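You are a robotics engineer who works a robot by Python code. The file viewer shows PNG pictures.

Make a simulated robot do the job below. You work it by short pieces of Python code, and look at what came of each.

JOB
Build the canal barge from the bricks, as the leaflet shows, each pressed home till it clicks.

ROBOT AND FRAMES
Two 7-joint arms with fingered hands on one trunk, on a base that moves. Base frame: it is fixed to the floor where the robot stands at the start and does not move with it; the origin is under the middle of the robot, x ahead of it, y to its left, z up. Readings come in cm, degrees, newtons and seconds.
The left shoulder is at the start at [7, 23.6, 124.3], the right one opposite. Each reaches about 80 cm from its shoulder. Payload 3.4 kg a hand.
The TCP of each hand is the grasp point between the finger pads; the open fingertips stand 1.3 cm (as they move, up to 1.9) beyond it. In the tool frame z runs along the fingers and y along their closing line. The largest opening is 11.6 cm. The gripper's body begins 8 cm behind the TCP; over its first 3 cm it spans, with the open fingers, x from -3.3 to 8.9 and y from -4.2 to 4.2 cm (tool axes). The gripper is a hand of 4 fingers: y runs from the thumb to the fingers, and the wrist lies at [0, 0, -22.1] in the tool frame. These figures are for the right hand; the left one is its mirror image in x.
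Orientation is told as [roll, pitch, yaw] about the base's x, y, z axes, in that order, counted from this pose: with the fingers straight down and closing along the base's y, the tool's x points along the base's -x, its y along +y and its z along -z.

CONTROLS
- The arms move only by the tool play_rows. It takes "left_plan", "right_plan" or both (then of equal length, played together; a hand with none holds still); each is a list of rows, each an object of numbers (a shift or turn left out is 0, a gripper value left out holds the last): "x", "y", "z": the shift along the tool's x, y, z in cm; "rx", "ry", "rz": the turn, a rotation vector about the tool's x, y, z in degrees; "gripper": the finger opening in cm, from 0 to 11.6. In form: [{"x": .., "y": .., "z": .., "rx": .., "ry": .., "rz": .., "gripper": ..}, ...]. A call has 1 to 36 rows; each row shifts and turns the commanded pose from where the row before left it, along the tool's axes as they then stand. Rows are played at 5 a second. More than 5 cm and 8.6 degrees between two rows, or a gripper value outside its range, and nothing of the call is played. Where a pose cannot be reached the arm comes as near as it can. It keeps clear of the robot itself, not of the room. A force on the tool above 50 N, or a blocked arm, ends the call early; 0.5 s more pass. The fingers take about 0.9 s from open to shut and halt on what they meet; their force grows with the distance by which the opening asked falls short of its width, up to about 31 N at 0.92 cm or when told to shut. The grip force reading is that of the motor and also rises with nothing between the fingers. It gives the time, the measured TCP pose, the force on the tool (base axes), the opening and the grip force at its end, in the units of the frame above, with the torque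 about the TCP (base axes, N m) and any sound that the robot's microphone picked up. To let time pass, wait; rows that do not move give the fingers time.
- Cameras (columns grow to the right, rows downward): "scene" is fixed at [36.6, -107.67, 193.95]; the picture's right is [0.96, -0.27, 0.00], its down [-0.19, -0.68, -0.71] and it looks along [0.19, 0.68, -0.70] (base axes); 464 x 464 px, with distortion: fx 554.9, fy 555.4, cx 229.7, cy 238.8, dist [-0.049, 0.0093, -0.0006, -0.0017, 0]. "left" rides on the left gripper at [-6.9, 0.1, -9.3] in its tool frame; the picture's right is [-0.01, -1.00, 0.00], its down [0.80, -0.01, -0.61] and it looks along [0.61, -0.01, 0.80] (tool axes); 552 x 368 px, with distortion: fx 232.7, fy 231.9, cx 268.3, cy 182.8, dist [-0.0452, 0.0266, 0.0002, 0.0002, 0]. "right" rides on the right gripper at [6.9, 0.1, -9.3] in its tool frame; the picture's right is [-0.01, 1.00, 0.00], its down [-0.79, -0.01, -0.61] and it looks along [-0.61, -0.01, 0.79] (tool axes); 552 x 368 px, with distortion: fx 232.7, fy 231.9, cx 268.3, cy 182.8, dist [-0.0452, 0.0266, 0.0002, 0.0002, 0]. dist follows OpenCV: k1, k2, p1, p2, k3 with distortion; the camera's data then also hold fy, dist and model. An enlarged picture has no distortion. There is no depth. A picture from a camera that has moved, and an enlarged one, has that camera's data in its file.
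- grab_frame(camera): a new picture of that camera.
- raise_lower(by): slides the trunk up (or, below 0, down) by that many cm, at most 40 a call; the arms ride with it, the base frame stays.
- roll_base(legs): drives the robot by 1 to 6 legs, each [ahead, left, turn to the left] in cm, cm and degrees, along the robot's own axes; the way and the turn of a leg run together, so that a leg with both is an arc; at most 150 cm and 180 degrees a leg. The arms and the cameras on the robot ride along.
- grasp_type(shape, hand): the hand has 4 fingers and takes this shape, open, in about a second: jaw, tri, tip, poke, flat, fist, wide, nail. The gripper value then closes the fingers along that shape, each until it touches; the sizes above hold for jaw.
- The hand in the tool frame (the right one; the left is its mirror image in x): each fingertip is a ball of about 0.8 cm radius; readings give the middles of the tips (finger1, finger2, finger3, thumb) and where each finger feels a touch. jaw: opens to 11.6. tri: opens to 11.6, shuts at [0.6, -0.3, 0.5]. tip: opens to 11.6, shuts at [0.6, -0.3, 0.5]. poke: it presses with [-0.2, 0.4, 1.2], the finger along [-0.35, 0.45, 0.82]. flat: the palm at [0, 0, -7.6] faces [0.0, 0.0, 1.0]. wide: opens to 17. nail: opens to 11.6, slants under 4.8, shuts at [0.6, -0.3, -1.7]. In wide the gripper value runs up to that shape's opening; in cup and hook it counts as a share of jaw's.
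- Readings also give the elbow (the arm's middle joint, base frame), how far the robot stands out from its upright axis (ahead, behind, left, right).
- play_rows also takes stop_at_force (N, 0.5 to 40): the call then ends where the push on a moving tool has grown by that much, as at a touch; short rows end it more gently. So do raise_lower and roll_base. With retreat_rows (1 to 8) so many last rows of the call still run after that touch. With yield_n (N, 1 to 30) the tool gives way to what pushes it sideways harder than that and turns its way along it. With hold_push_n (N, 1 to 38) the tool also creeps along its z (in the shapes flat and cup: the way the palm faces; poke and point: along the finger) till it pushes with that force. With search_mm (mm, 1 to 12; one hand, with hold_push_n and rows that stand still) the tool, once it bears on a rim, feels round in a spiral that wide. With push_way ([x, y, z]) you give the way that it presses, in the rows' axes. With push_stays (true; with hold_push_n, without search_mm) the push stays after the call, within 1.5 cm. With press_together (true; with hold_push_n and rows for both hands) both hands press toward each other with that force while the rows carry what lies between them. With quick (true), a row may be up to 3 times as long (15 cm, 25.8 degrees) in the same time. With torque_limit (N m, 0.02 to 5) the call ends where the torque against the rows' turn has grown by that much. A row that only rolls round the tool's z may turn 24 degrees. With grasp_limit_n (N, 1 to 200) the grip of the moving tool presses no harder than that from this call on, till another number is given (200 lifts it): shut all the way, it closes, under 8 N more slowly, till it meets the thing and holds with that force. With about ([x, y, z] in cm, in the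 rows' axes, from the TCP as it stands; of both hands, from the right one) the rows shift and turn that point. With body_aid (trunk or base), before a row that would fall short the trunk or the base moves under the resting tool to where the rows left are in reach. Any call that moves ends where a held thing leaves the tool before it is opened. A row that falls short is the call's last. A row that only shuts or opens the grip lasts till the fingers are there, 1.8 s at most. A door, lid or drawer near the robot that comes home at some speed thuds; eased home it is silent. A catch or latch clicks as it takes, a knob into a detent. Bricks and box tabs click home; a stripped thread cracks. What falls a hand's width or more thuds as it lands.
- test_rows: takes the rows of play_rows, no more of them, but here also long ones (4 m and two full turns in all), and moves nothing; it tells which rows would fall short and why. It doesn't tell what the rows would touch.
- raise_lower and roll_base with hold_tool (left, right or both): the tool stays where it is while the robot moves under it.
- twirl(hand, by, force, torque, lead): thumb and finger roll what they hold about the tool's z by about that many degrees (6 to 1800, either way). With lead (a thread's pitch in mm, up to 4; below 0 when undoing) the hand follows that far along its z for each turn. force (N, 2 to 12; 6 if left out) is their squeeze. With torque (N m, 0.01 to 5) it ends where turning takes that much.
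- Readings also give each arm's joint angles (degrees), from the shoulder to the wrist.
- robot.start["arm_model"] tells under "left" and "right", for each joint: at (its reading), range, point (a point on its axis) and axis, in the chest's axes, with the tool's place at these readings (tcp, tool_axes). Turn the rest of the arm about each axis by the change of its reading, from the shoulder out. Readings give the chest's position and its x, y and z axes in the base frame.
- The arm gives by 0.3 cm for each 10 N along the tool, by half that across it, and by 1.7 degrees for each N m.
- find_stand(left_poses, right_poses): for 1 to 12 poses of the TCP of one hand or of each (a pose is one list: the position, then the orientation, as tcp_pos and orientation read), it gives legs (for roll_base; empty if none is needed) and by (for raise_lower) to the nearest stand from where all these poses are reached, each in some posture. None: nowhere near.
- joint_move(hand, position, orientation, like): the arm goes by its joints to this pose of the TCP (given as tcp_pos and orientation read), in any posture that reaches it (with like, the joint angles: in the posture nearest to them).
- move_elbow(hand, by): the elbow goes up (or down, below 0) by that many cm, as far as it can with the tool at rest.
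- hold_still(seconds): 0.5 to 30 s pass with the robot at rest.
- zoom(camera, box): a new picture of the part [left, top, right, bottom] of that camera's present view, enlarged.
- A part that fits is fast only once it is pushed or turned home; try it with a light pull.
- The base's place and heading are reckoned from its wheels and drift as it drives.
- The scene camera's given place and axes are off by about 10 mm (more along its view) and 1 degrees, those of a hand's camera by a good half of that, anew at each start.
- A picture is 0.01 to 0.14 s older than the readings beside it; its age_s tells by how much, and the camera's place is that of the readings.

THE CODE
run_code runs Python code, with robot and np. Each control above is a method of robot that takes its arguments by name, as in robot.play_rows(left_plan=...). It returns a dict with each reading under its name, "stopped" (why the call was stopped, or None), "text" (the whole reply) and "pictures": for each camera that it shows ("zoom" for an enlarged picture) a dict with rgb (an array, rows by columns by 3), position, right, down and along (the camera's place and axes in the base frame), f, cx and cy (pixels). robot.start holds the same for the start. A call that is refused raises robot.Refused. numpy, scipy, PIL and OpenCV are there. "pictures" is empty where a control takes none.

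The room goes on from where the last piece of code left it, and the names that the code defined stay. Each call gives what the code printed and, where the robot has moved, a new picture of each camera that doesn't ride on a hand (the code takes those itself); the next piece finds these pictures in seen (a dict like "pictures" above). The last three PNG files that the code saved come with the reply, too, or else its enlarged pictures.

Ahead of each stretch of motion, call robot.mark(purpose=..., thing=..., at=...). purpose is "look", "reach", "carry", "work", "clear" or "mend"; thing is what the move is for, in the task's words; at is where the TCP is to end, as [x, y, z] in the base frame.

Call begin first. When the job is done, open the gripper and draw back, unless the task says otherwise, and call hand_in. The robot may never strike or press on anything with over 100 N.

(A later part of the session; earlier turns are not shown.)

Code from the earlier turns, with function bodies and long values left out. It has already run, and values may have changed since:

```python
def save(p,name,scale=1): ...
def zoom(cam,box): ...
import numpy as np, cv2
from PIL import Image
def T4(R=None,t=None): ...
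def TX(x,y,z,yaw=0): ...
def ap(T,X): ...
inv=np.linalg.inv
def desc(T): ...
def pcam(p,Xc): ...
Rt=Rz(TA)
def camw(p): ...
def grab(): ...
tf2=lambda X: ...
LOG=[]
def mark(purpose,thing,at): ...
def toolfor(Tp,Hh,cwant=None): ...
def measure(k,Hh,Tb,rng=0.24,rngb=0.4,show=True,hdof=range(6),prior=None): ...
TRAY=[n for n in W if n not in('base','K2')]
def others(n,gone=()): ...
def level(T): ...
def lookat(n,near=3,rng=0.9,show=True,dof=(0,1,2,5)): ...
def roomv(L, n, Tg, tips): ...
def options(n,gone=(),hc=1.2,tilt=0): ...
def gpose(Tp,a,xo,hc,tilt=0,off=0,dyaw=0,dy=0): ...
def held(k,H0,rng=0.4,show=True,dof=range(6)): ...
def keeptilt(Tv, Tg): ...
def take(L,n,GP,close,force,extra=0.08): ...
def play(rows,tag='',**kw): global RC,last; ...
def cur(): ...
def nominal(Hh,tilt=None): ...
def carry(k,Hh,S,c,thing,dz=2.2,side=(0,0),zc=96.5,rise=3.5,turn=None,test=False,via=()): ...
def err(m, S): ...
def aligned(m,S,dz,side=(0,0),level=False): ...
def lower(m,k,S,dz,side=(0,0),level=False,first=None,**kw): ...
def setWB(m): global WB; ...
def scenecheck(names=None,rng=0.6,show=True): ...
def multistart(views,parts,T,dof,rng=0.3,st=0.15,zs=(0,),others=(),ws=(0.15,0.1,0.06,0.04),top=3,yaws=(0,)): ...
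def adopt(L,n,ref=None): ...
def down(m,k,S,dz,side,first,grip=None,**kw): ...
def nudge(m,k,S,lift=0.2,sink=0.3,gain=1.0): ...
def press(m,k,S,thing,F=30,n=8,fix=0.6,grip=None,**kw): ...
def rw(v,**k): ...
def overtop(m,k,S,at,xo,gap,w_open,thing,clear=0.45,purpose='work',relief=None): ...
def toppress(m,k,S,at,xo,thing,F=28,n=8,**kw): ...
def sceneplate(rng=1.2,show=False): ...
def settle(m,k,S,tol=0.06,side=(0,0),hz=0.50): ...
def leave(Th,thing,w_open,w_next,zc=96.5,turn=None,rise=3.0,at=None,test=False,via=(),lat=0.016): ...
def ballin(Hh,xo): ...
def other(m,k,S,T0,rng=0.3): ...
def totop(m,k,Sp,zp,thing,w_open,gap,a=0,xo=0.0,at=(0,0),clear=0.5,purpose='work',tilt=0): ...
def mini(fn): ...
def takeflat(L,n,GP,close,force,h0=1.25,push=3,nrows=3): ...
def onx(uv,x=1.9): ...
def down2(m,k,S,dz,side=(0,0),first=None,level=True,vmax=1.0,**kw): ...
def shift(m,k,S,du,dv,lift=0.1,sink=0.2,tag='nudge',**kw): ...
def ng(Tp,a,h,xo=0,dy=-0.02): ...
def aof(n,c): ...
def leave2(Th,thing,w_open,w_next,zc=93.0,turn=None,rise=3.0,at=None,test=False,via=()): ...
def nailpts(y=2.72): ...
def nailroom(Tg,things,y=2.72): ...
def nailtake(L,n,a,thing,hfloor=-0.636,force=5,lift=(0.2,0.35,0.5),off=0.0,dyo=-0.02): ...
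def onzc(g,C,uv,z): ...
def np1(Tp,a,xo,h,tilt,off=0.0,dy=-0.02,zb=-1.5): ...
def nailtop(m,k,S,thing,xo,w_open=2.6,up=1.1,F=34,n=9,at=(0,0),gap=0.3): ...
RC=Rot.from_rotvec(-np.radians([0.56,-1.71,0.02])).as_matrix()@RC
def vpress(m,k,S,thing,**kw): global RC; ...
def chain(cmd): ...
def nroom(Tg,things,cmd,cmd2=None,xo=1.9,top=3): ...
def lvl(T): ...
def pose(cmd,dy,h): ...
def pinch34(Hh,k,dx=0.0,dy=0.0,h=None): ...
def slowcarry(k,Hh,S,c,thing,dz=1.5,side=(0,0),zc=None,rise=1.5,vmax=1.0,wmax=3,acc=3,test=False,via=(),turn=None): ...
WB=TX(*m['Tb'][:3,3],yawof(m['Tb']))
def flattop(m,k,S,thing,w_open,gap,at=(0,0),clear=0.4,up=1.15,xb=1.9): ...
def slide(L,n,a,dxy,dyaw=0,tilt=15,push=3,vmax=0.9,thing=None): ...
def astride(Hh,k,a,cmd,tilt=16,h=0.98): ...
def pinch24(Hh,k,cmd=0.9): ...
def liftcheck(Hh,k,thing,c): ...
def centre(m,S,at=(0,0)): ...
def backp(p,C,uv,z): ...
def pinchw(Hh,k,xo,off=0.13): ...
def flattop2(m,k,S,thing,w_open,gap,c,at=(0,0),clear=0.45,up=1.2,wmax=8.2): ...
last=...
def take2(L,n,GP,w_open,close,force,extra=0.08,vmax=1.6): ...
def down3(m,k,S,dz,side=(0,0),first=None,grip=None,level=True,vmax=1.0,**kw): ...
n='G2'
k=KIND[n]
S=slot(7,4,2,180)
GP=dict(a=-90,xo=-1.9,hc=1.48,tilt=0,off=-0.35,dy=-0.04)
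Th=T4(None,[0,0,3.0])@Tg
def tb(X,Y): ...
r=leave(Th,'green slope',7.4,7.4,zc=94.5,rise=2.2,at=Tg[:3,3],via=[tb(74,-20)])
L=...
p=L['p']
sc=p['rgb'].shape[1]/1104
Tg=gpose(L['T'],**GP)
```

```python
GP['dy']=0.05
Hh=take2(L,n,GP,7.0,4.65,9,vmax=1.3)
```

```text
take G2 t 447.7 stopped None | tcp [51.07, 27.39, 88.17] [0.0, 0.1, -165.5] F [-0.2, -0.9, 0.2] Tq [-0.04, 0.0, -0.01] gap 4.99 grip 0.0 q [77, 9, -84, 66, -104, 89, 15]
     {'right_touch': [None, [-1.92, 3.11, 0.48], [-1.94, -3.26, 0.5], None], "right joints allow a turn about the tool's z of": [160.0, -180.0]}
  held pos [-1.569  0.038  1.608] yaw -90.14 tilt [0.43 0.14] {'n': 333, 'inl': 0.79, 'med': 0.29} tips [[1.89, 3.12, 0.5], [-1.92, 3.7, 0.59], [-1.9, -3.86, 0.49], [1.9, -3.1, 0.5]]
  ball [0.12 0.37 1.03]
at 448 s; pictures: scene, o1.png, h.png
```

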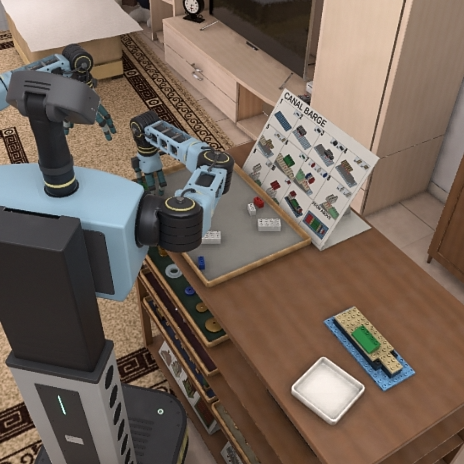

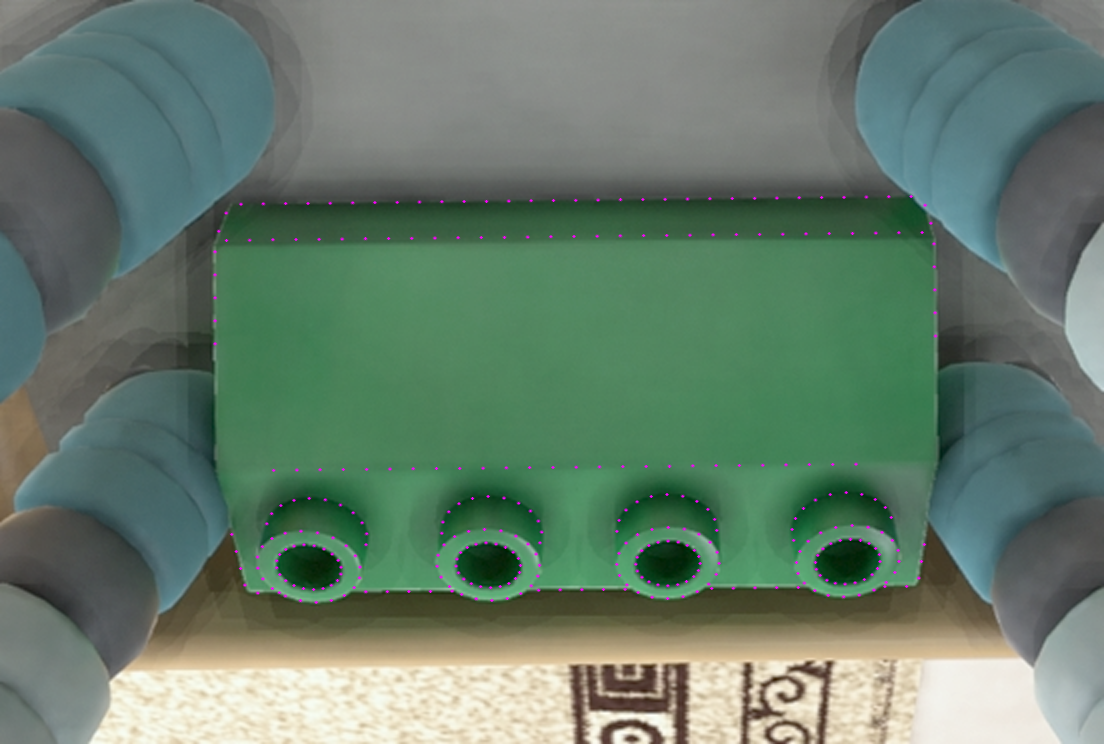

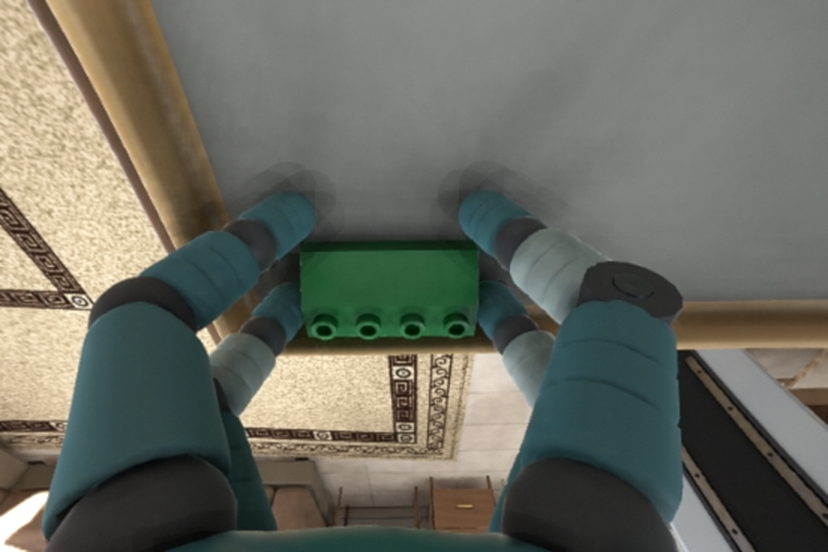

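```python
u=RC.T@np.array([0,0,1.])
r=play([{'gripper':6.6},rw(u*0.25+np.array([0,0.04,0])),rw(u*0.22+np.array([0,0.04,0])),{'gripper':3.6}],'close',grasp_limit_n=9)
Hh=held(k,TX(0,0,0.45)@Hh); print(ballin(Hh,-1.9))
```

```text
close t 454.1 stopped None | tcp [51.19, 27.39, 88.66] [0.0, 0.1, -165.5] F [-0.5, 0.4, 0.4] Tq [-0.02, 0.01, 0.01] gap 4.58 grip 9.0 q [77, 10, -84, 67, -103, 89, 15]
     {'right_touch': [None, [-1.91, 3.12, 0.53], [-1.94, -3.19, 0.49], None], "right joints allow a turn about the tool's z of": [160.0, -180.0]}
  held pos [-1.569  0.039  1.572] yaw -90.14 tilt [1.21 0.06] {'n': 311, 'inl': 0.81, 'med': 0.32} tips [[1.82, 2.14, 0.16], [-1.85, 3.68, 0.56], [-1.94, -3.65, 0.44], [1.9, -2.59, 0.29]]
[0.03 0.37 1.02]
at 455 s; pictures: scene, o1.png, h.png
```

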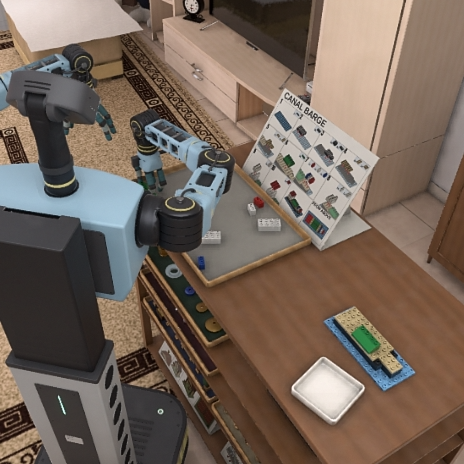

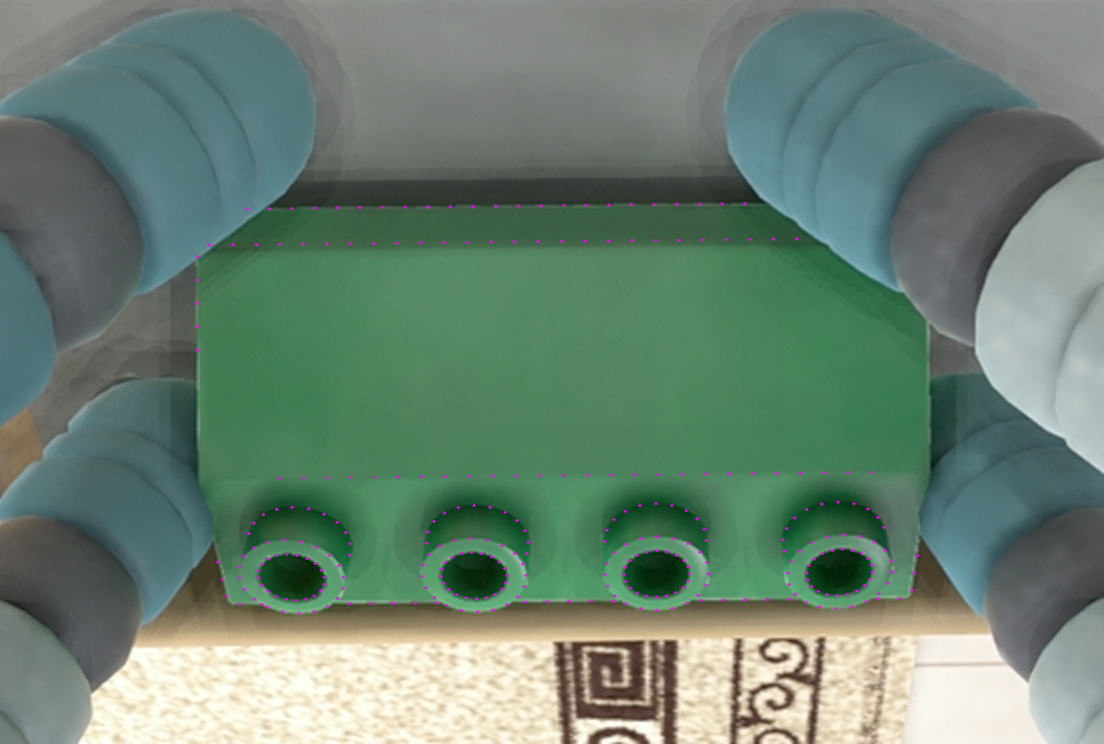

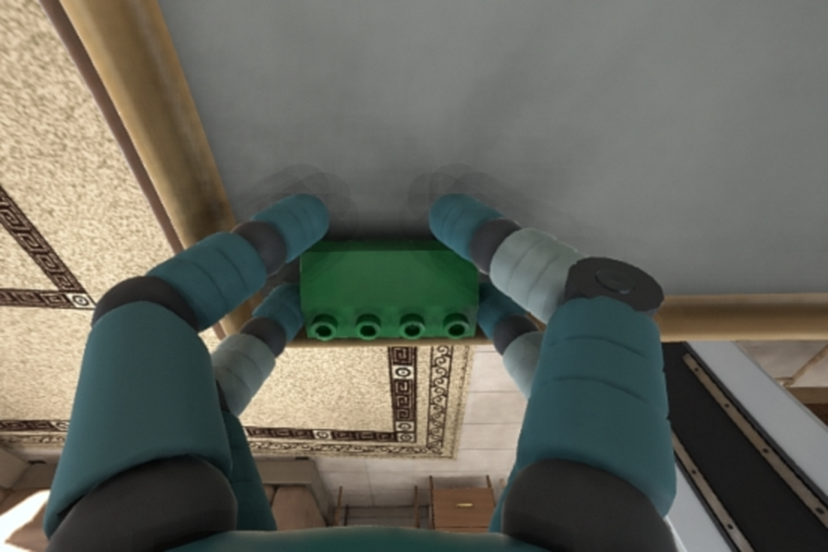

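```python
TRAY.remove(n); T_,info=sceneplate(rng=0.6)
T1=toolfor(WB@S,Hh,-2.5); print('slope check',(inv(WB@S)@T1@Hh)[:2,:2].round(2).tolist())
m=carry(k,Hh,S,-2.5,'green slope',dz=2.7,side=(0,0.3),zc=94.3,rise=2.0,via=[tb(72,-20)])
```

```text
plate in scene [[ 75.59 -65.61  86.05]] -76.15 [ 0.35 -0.13] 0.93 0.96
slope check [[1.0, -0.0], [0.0, 1.0]]
carry t 465.0 stopped None | tcp [93.17, -42.12, 93.47] [-0.2, 1.1, -167.5] F [0.3, 0.2, 0.5] Tq [0.02, 0.02, 0.0] gap 4.61 grip 8.9 q [76, 132, -92, 86, -80, 78, -86]
     {'right_touch': [None, [-1.91, 3.13, 0.5], [-1.91, -3.25, 0.5], None], "right joints allow a turn about the tool's z of": [330.0, -80.0]}
  held pos [-1.54   0.035  1.604] yaw -90.32 tilt [ 1.2  -0.14] {'n': 309, 'inl': 0.81, 'med': 0.33} | plate pos [ 90.288 -42.807  86.077] yaw -76.20 tilt [ 0.11 -0.21] {'n': 1620, 'inl': 0.91, 'med': 0.28}
  error pos [-0.136 -0.154  2.664] yaw -0.88 tilt [-0.24  0.22]
at 466 s; pictures: scene, o1.png
```

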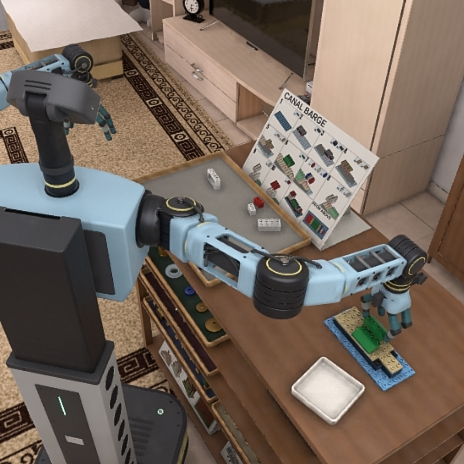

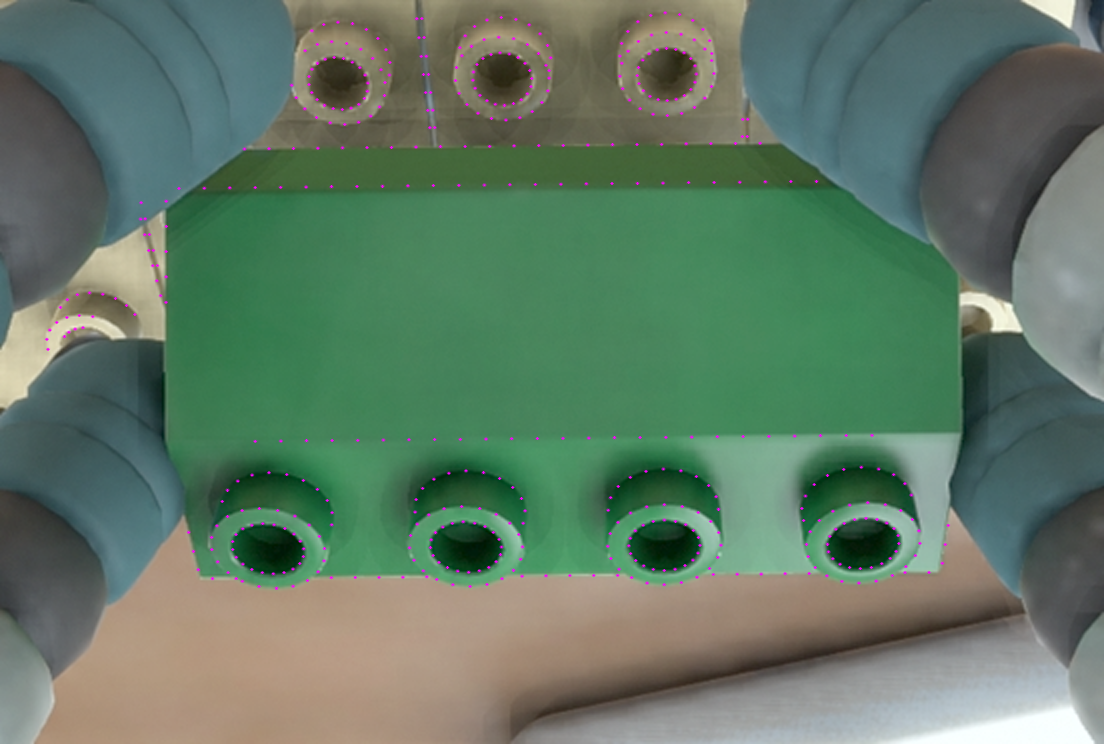

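```python
m=down3(m,k,S,0.68,side=(0,0.12),first=(2.2,(0,0.25)),grip=0.0,grasp_limit_n=18); print(ballin(m['Hh'],-1.9))
```

```text
lower t 469.4 stopped None | tcp [93.51, -42.22, 91.64] [-0.3, 1.0, -166.4] F [0.8, 0.2, -0.2] Tq [0.01, 0.01, -0.04] gap 3.91 grip 17.9 q [77, 130, -95, 84, -80, 75, -88]
     {'right_touch': [None, [-1.88, 3.15, 0.56], [-2.0, -3.25, 0.47], None], "right joints allow a turn about the tool's z of": [270.0, -80.0]}
  held pos [-1.55   0.033  1.588] yaw -90.07 tilt [1.73 0.09] {'n': 278, 'inl': 0.85, 'med': 0.37} | plate pos [ 90.305 -43.01   86.039] yaw -76.20 tilt [ 0.13 -0.14] {'n': 1453, 'inl': 0.92, 'med': 0.26}
  error pos [0.064 0.209 0.802] yaw -0.16 tilt [0.1  0.73] tips [[1.86, 0.94, -0.07], [-1.85, 3.68, 0.56], [-1.94, -3.65, 0.44], [1.92, -1.58, 0.07]]
[0.02 0.4  1.04]
at 471 s; pictures: scene, o1.png
```

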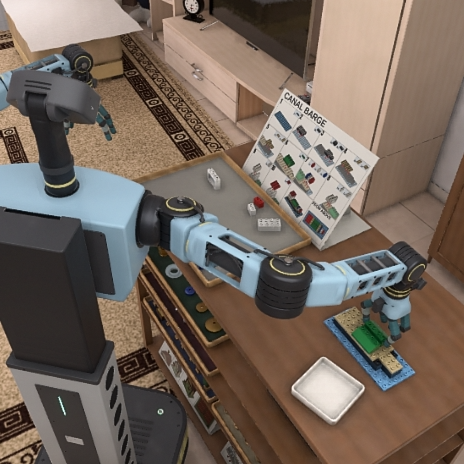

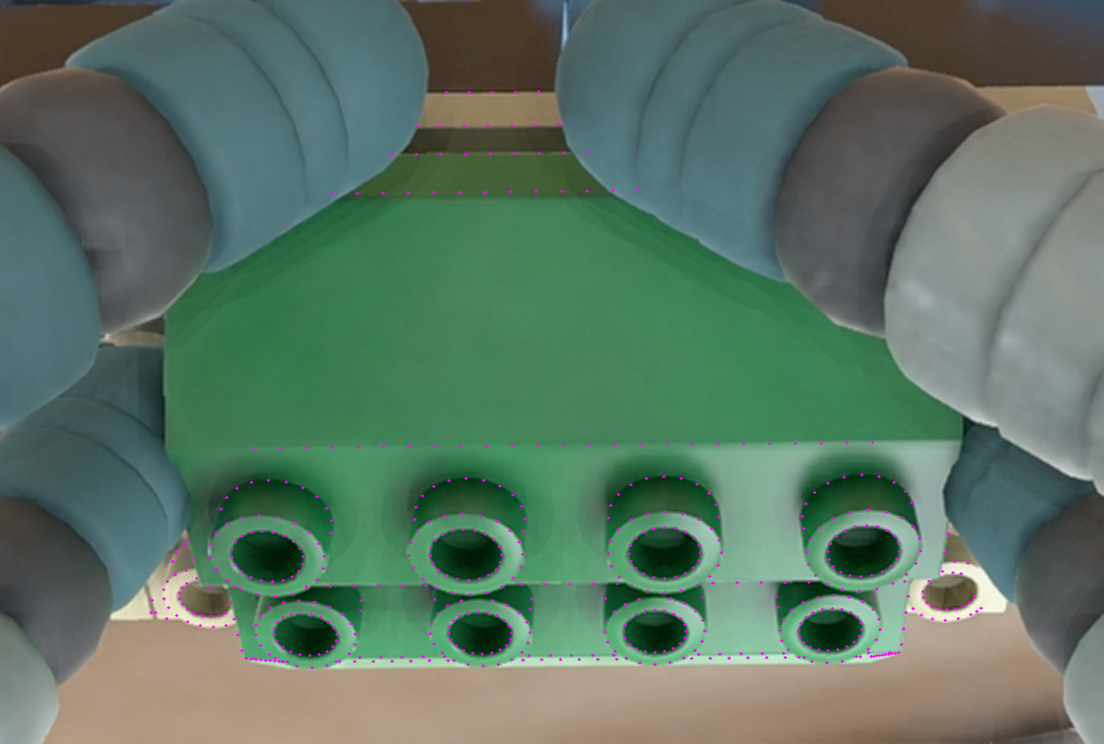

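```python
m=shift(m,k,S,-0.06,-0.19,lift=0,sink=0.27,tag='set in')
```

```text
set in t 473.7 stopped None | tcp [93.4, -42.13, 91.31] [-0.3, 1.0, -166.4] F [0.6, -0.5, 0.2] Tq [0.0, 0.0, 0.0] gap 3.9 grip 17.9 q [77, 130, -95, 84, -80, 75, -88]
     {'right_touch': [None, [-1.95, 3.16, 0.49], [-1.83, -3.2, 0.45], None], "right joints allow a turn about the tool's z of": [270.0, -80.0]}
  held pos [-1.551  0.035  1.59 ] yaw -90.22 tilt [ 1.71 -0.04] {'n': 277, 'inl': 0.82, 'med': 0.4} | plate pos [ 90.27  -42.901  85.918] yaw -76.16 tilt [-0.02 -0.13] {'n': 1430, 'inl': 0.94, 'med': 0.26}
  error pos [0.024 0.115 0.561] yaw 0.01 tilt [-0.03  0.73]
at 475 s; pictures: scene, o1.png
```

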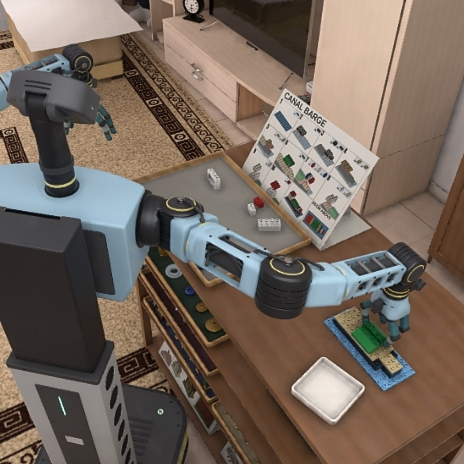

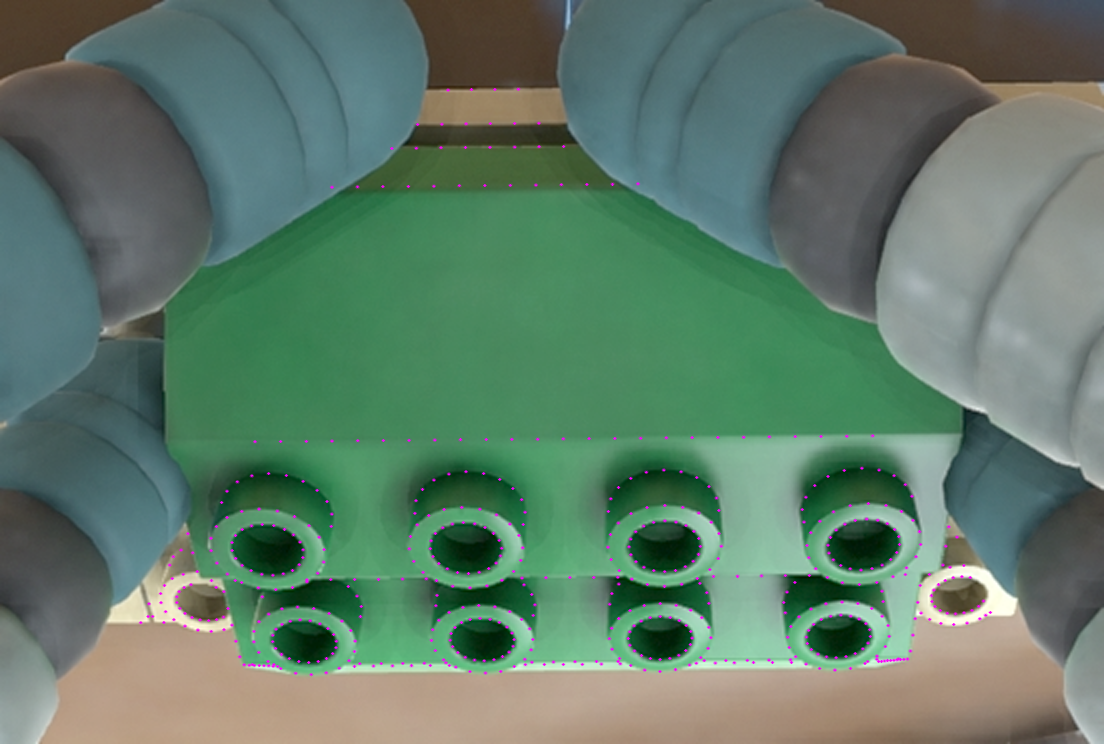

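```python
Rv=m['Tv'][:3,:3].T; d=Rv@m['Tb'][:3,:3]@np.array([-0.02,-0.12,0]); u=Rv@np.array([0,0,1.])
r=play([rw(d*0.6),rw(d*0.4-u*0.06),rw(-u*0.1),rw(-u*0.04)],'set in'); m=measure(k,m['Hh'],m['Tb']); E=err(m,S); print('  error',desc(E))
if max(abs(E[0,3]),abs(E[1,3]))<0.05 and E[2,3]<0.47:
    m=press(m,k,S,'green slope',F=35,n=9,fix=False); print(m['click'],ballin(m['Hh'],-1.9))
```

```text
set in t 477.8 stopped None | tcp [93.36, -42.04, 91.28] [-0.2, 1.1, -166.4] F [0.8, -0.6, 0.8] Tq [0.01, 0.04, 0.06] gap 3.9 grip 18.3 q [77, 130, -96, 84, -80, 74, -88]
     {'right_touch': [None, [-1.87, 3.19, 0.51], [-1.93, -3.18, 0.5], None], "right joints allow a turn about the tool's z of": [270.0, -80.0]}
  held pos [-1.537  0.044  1.573] yaw -90.22 tilt [1.1  0.02] {'n': 278, 'inl': 0.82, 'med': 0.42} | plate pos [ 90.19  -42.855  86.012] yaw -76.18 tilt [-0.04 -0.15] {'n': 1454, 'inl': 0.94, 'med': 0.27}
  error pos [-0.001  0.011  0.407] yaw 0.07 tilt [-0.01  0.18]
press t 481.3 stopped None | tcp [93.17, -42.13, 90.84] [-0.1, 0.7, -166.3] F [1.4, 0.8, 35.4] Tq [-0.24, 0.66, 0.02] gap 3.9 grip 17.7 q [77, 128, -97, 82, -80, 74, -88]
     {'right_mean force': [1.23, -0.61, 27.42], 'right_touch': [None, [-1.98, 3.64, 0.62], [-1.96, -3.32, 0.65], None], "right joints allow a turn about the tool's z of": [270.0, -80.0]}
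  held pos [-1.524  0.14   1.291] yaw -90.30 tilt [ 0.05 -0.02] {'n': 284, 'inl': 0.86, 'med': 0.36} | plate pos [ 90.198 -42.855  85.985] yaw -76.12 tilt [-0.03 -0.18] {'n': 1393, 'inl': 0.93, 'med': 0.27}
  error pos [ 0.003 -0.01   0.3  ] yaw 0.16 tilt [-0.14 -0.51] tips [[1.92, 0.84, -0.13], [-1.87, 3.77, 0.4], [-1.87, -3.61, 0.31], [1.92, -1.58, 0.07]]
False [0.06 0.37 0.9 ]
at 483 s; pictures: scene, o1.png
```

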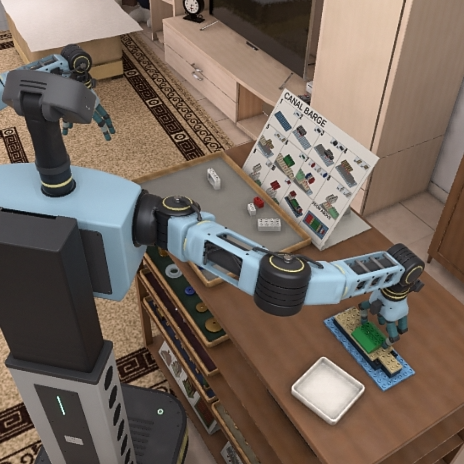

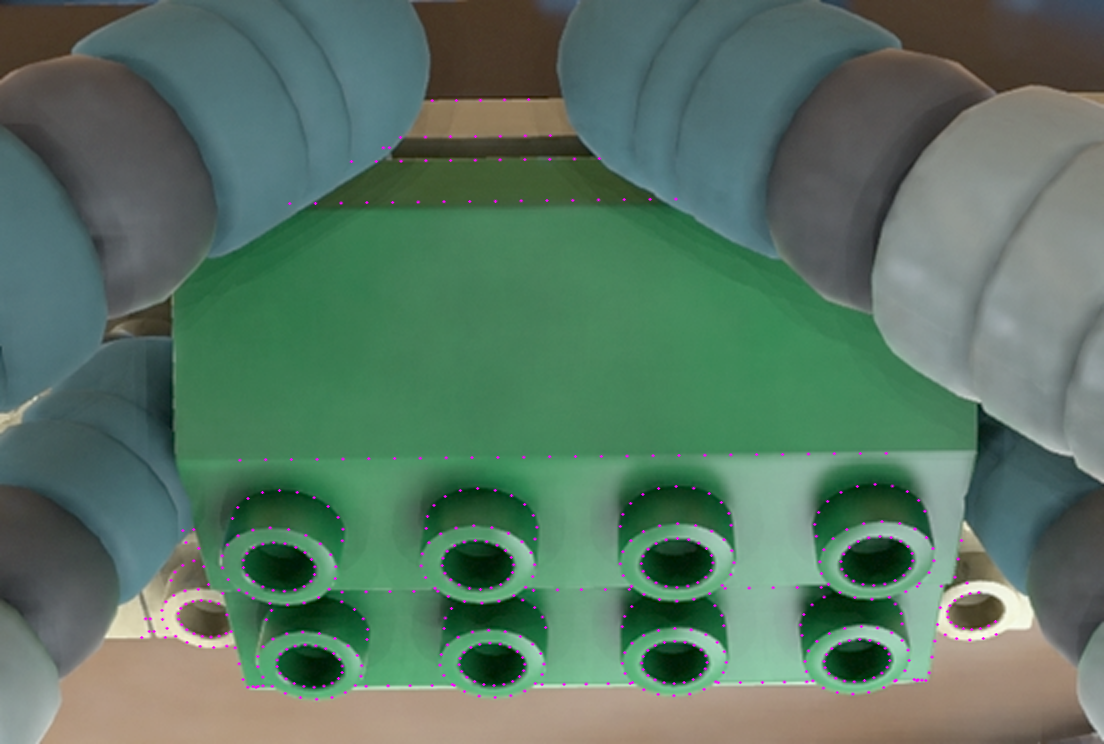

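```python
F=np.array(last['right_contact_force']); u=RC.T@np.array([0,0,1.])
mark('mend','green slope',np.array(last['right_tcp_pos'])+[0,0,0.85])
r=play([rw(u*0.035*F[2]),{'gripper':7.3},rw(u*0.35),rw(u*0.3)],'regrip')
m=measure(k,TX(0,0,0.8)@m['Hh'],m['Tb'],rng=0.4); print('  error',desc(err(m,S)),ballin(m['Hh'],-1.9),r['right_fingertips'])
```

```text
regrip t 484.6 stopped None | tcp [93.25, -41.98, 91.34] [-0.3, 1.3, -166.4] F [0.8, -1.0, 1.1] Tq [-0.01, 0.01, -0.03] gap 7.39 grip 0.1 q [76, 130, -95, 85, -80, 74, -88]
     {"right joints allow a turn about the tool's z of": [270.0, -80.0]}
  held pos [-1.478  0.094  1.792] yaw -90.24 tilt [ 0.09 -0.17] {'n': 355, 'inl': 0.82, 'med': 0.4} | plate pos [ 90.306 -42.859  86.202] yaw -76.16 tilt [ 0.   -0.16] {'n': 1819, 'inl': 0.93, 'med': 0.27}
  error pos [-0.002  0.022  0.312] yaw 0.13 tilt [-0.07 -1.14] [0.11 0.41 1.24] [[1.9, 4.42, 0.48], [-1.86, 4.52, 0.52], [-1.86, -4.56, 0.51], [1.9, -4.41, 0.5]]
at 485 s; pictures: scene, o1.png
```

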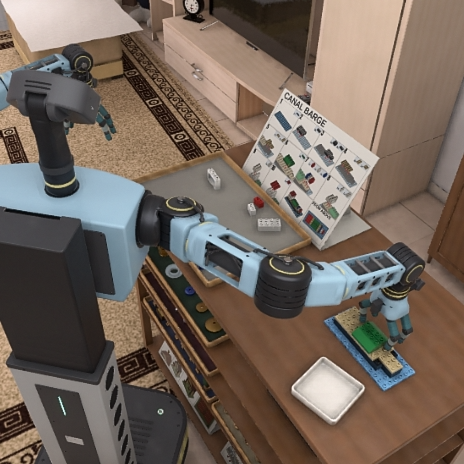

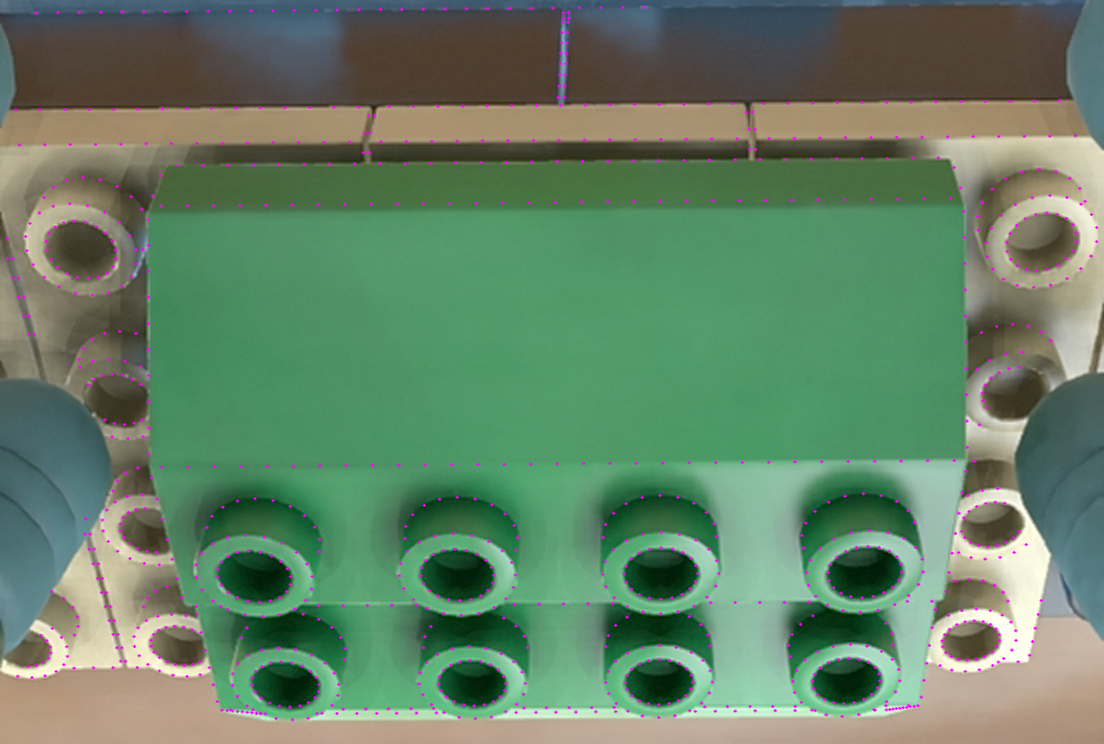

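```python
b=ballin(m['Hh'],-1.9); d=m['Hh'][:3,:3]@np.array([-b[0],0.33-b[1],1.55-b[2]])
r=play([rw(d),{'gripper':0.0}],'close',grasp_limit_n=18)
for i in range(3):
    if r['right_grip_force']>14: break
    r=play([{'z':0}]*2,'close')
m=measure(k,T4(None,-d)@m['Hh'],m['Tb'],rng=0.3); print('  error',desc(err(m,S)),ballin(m['Hh'],-1.9),r['right_fingertips'])
if r['right_grip_force']>14 and ballin(m['Hh'],-1.9)[2]>1.35:
    m=press(m,k,S,'green slope',F=35,n=9,fix=False); print(m['click'],ballin(m['Hh'],-1.9))
```

```text
close t 489.9 stopped None | tcp [93.37, -42.11, 91.73] [-0.3, 1.3, -166.4] F [-0.5, 0.6, -0.9] Tq [0.03, 0.0, -0.01] gap 1.56 grip 18.0 q [76, 130, -95, 85, -80, 74, -88]
     {'right_touch': [None, [-1.92, 3.13, 0.5], [-1.93, -3.06, 0.49], None], "right joints allow a turn about the tool's z of": [270.0, -80.0]}
  held pos [-1.576  0.087  2.15 ] yaw -90.29 tilt [ 0.52 -0.32] {'n': 258, 'inl': 0.88, 'med': 0.35} | plate pos [ 90.473 -42.968  86.196] yaw -76.19 tilt [ 0.05 -0.06] {'n': 1469, 'inl': 0.93, 'med': 0.27}
  error pos [ 0.002 -0.004  0.299] yaw 0.18 tilt [-0.2 -0.8] [0.03 0.36 1.62] [[1.9, 0.75, 0.41], [-1.91, 3.72, 0.39], [-1.89, -3.62, 0.58], [1.87, -0.34, 0.39]]
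press t 493.4 stopped None | tcp [93.27, -41.97, 90.92] [-0.3, 0.6, -166.3] F [3.8, -0.1, 35.5] Tq [-0.17, 0.65, 0.03] gap 1.55 grip 17.6 q [76, 128, -97, 82, -79, 73, -89]
     {'right_mean force': [2.59, -0.12, 22.85], 'right_touch': [None, [-1.85, 3.52, 0.63], [-2.02, -3.36, 0.66], None], "right joints allow a turn about the tool's z of": [270.0, -80.0]}
  held pos [-1.505  0.185  1.306] yaw -90.20 tilt [ 0.11 -0.14] {'n': 275, 'inl': 0.85, 'med': 0.34} | plate pos [ 90.323 -42.963  86.063] yaw -76.11 tilt [ 0.04 -0.13] {'n': 1320, 'inl': 0.95, 'med': 0.25}
  error pos [ 0.007 -0.02   0.283] yaw 0.10 tilt [-0.14 -0.5 ] tips [[1.9, 0.75, 0.41], [-1.92, 3.81, 0.22], [-1.88, -3.49, 0.37], [1.87, -0.34, 0.39]]
False [0.02 0.42 0.97]
at 496 s; pictures: scene, o1.png
```

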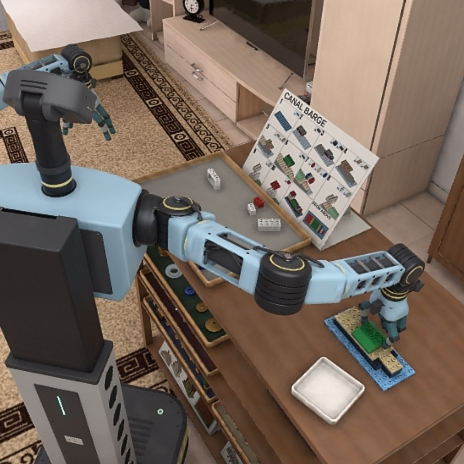

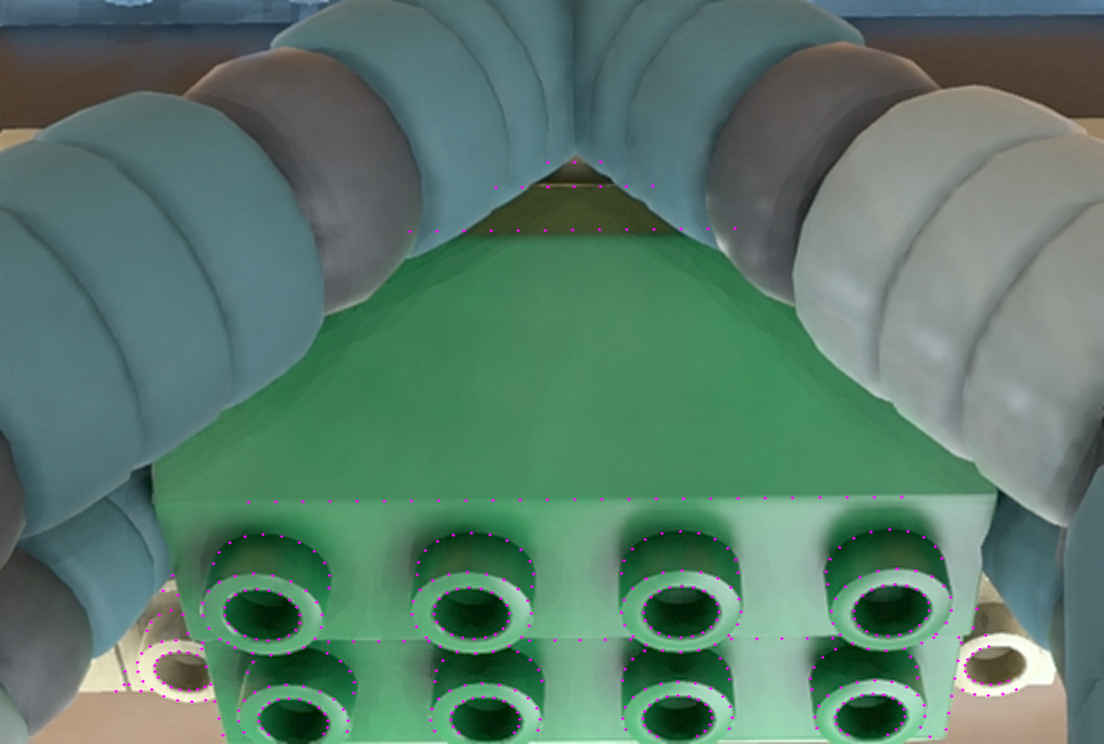

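```python
m=overtop(m,k,S,(0,-0.6),-1.9,3.1,7.3,'green slope',clear=0.5,relief=0.042*35)
```

```text
over top t 498.5 stopped None | tcp [93.16, -42.16, 93.83] [-0.3, 1.2, -166.3] F [0.1, -0.4, -1.0] Tq [0.0, 0.0, -0.05] gap 3.5 grip 11.4 q [74, 132, -91, 85, -78, 76, -88]
     {"right joints allow a turn about the tool's z of": [330.0, -80.0]}
  held pos [-1.38  0.03  4.2 ] yaw -90.23 tilt [-0.01 -0.22] {'n': 259, 'inl': 0.79, 'med': 0.33} | plate pos [ 90.459 -42.799  86.066] yaw -76.16 tilt [ 0.02 -0.11] {'n': 1872, 'inl': 0.93, 'med': 0.28}
  error pos [0.003 0.033 0.307] yaw 0.14 tilt [-0.09 -1.25] tips [[1.9, 2.22, 0.36], [-1.91, 2.18, 0.29], [-1.93, -2.11, 0.33], [1.89, -2.5, 0.3]]
  tips over [[2.28, 3.2, 4.17], [2.23, -0.61, 4.16], [-2.06, -0.62, 4.13], [-2.44, 3.2, 4.24]]
at 498 s; pictures: scene, o1.png
```

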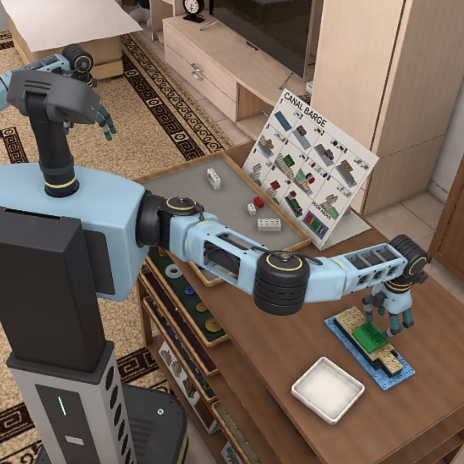

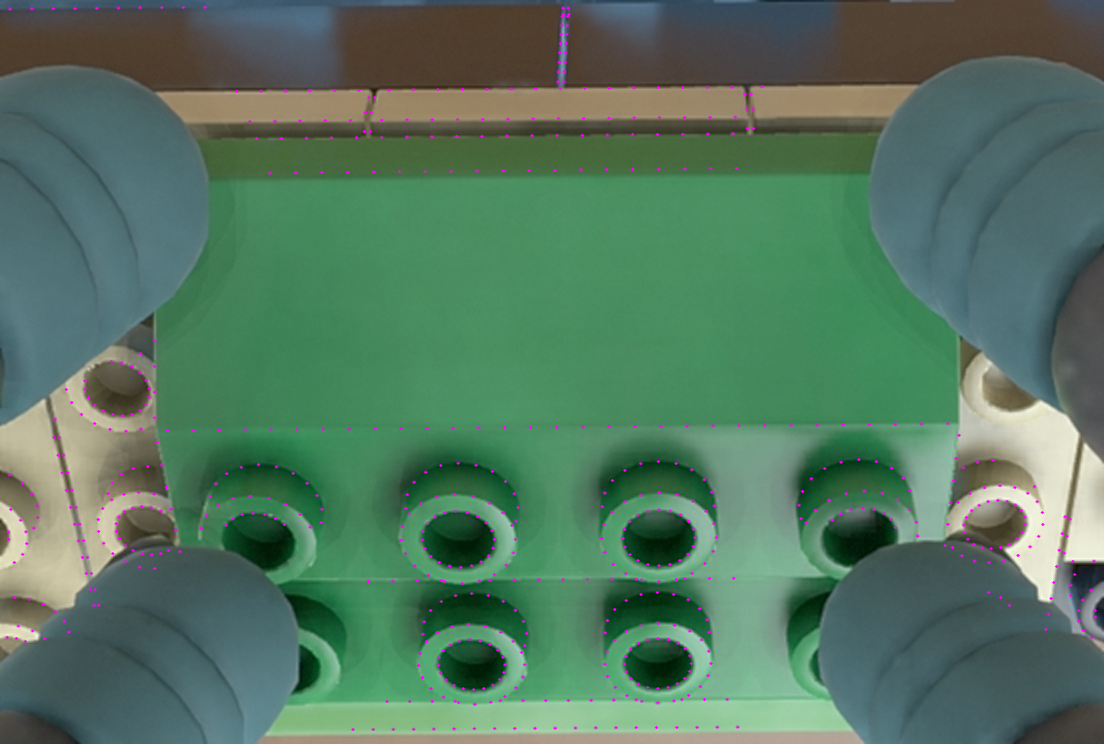

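```python
m=toppress(m,k,S,(0,-0.6),-1.9,'green slope',F=36,n=10); print(m['click'])
```

```text
top press t 501.3 stopped None | tcp [93.19, -42.16, 92.89] [0.1, 0.9, -166.3] F [3.8, -0.7, 36.4] Tq [-0.22, 0.6, 0.03] gap 3.05 grip 0.0 q [74, 129, -93, 83, -78, 75, -89]
     {'right_mean force': [3.96, -0.67, 29.55], 'right_touch': [None, [-1.89, 2.12, 1.24], [-1.83, -2.23, 1.31], None], "right joints allow a turn about the tool's z of": [330.0, -80.0]}
  held pos [-1.384  0.115  3.577] yaw -90.35 tilt [-0.15  0.1 ] {'n': 216, 'inl': 0.76, 'med': 0.47} | plate pos [ 90.35  -42.905  86.104] yaw -76.21 tilt [ 0.03 -0.05] {'n': 1929, 'inl': 0.9, 'med': 0.29}
  error pos [0.001 0.002 0.069] yaw 0.27 tilt [-0.11 -0.86] tips [[1.93, 2.38, 0.52], [-1.95, 2.06, 0.32], [-2.02, -2.06, 0.48], [1.97, -2.36, 0.39]]
False
at 501 s; pictures: scene, o1.png
```

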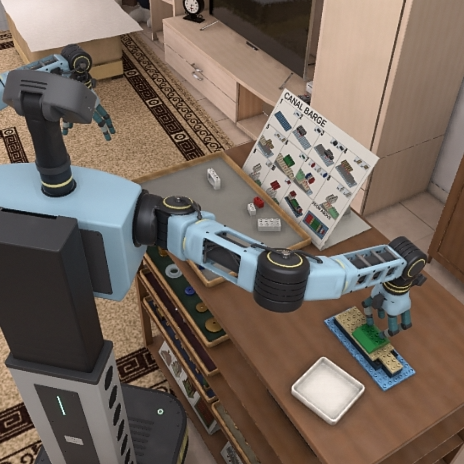

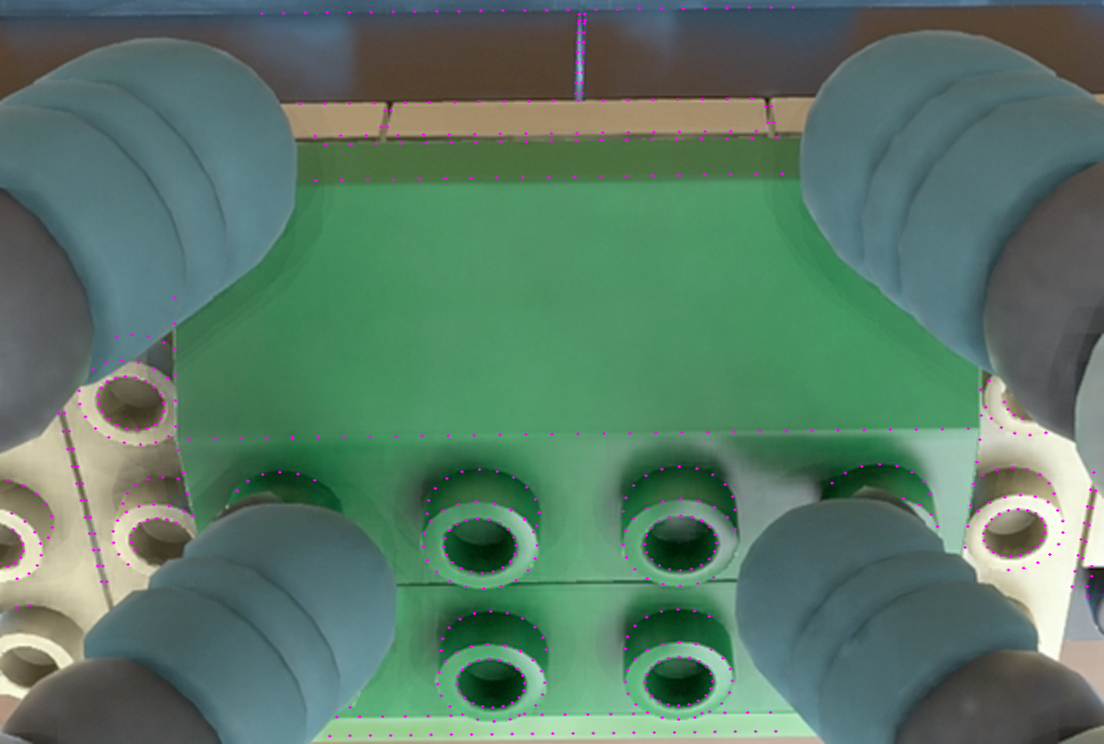

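```python
d=RC.T@m['Tb'][:3,:3]@np.array([0,0.2,0]); w=RC.T@np.array([0,0,-1.])
r=play([rw(d*0.5),rw(d*0.5)]+[{'z':0}]*3,'top press',hold_push_n=38)
m=measure(k,m['Hh'],m['Tb'],rng=0.3); print('  error',desc(err(m,S)),r['right_fingertips'])
```

```text
top press t 502.9 stopped None | tcp [93.22, -42.01, 92.92] [-0.1, 0.6, -166.4] F [0.9, -0.1, 38.5] Tq [-0.11, 0.61, -0.03] gap 3.16 grip 0.0 q [74, 129, -93, 82, -78, 76, -89]
     {'right_mean force': [1.23, -0.9, 37.43], 'right_touch': [None, [-1.89, 2.45, 1.28], [-2.04, -2.51, 1.31], None], "right joints allow a turn about the tool's z of": [330.0, -80.0]}
  held pos [-1.357  0.193  3.558] yaw -90.27 tilt [-0.05 -0.08] {'n': 213, 'inl': 0.7, 'med': 0.44} | plate pos [ 90.531 -42.873  86.166] yaw -76.23 tilt [ 0.07 -0.13] {'n': 1819, 'inl': 0.89, 'med': 0.28}
  error pos [0.005 0.044 0.078] yaw 0.21 tilt [-0.11 -0.57] [[1.93, 2.38, 0.52], [-1.92, 2.15, 0.4], [-1.96, -2.28, 0.4], [1.97, -2.36, 0.39]]
at 503 s; pictures: scene, o1.png
```

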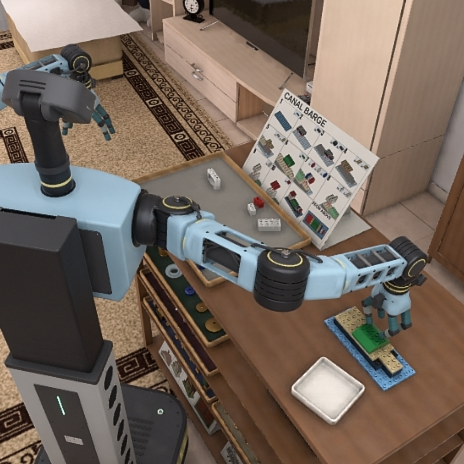

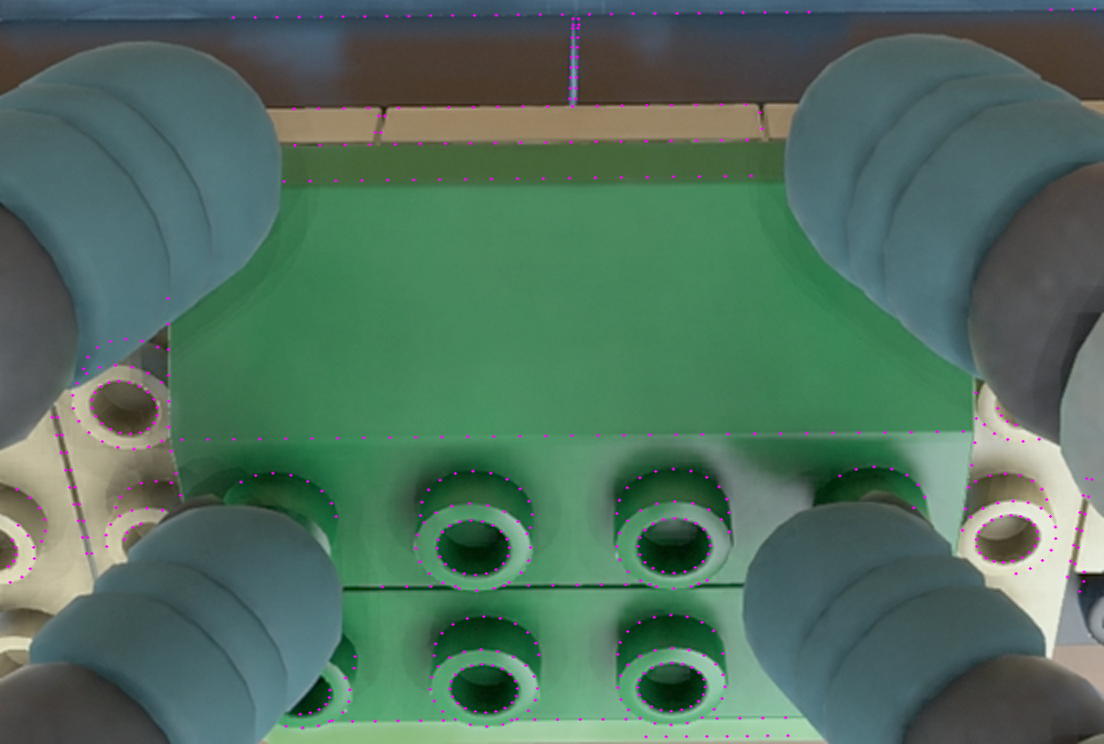

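```python
g=grab(); C=camw(g); Tb=m['Tb']
def zat(g,Xb,Tb,w=92):
    uv=pcam(g,ap(inv(camw(g)),ap(Tb,np.array([Xb],float))))[0]; h=w/1.5
    x=int(np.clip(uv[0]-w/2,0,552-w)); y=int(np.clip(uv[1]-h/2,0,368-h)); return zoom('right',[x,y,x+w,y+round(h)])
p1=zat(g,[S[0,3],3.2,3.2],Tb); p2=zat(g,[S[0,3],0,5.1],Tb)
def big(p,box,s): return Image.fromarray(np.asarray(p['rgb'])).crop(box).resize(((box[2]-box[0])*s,(box[3]-box[1])*s),Image.LANCZOS)
big(p1,(76,100,476,280),3).save('z1.png'); big(p2,(76,60,476,320),3).save('z2.png')
print([(t,r_.get('heard')) for t,_,_,r_ in LOG[-8:]])
```

```text
[('set in', None), ('press', None), ('regrip', None), ('close', None), ('press', None), ('over top', None), ('top press', None), ('top press', None)]
at 503 s; pictures: z1.png, z2.png
```

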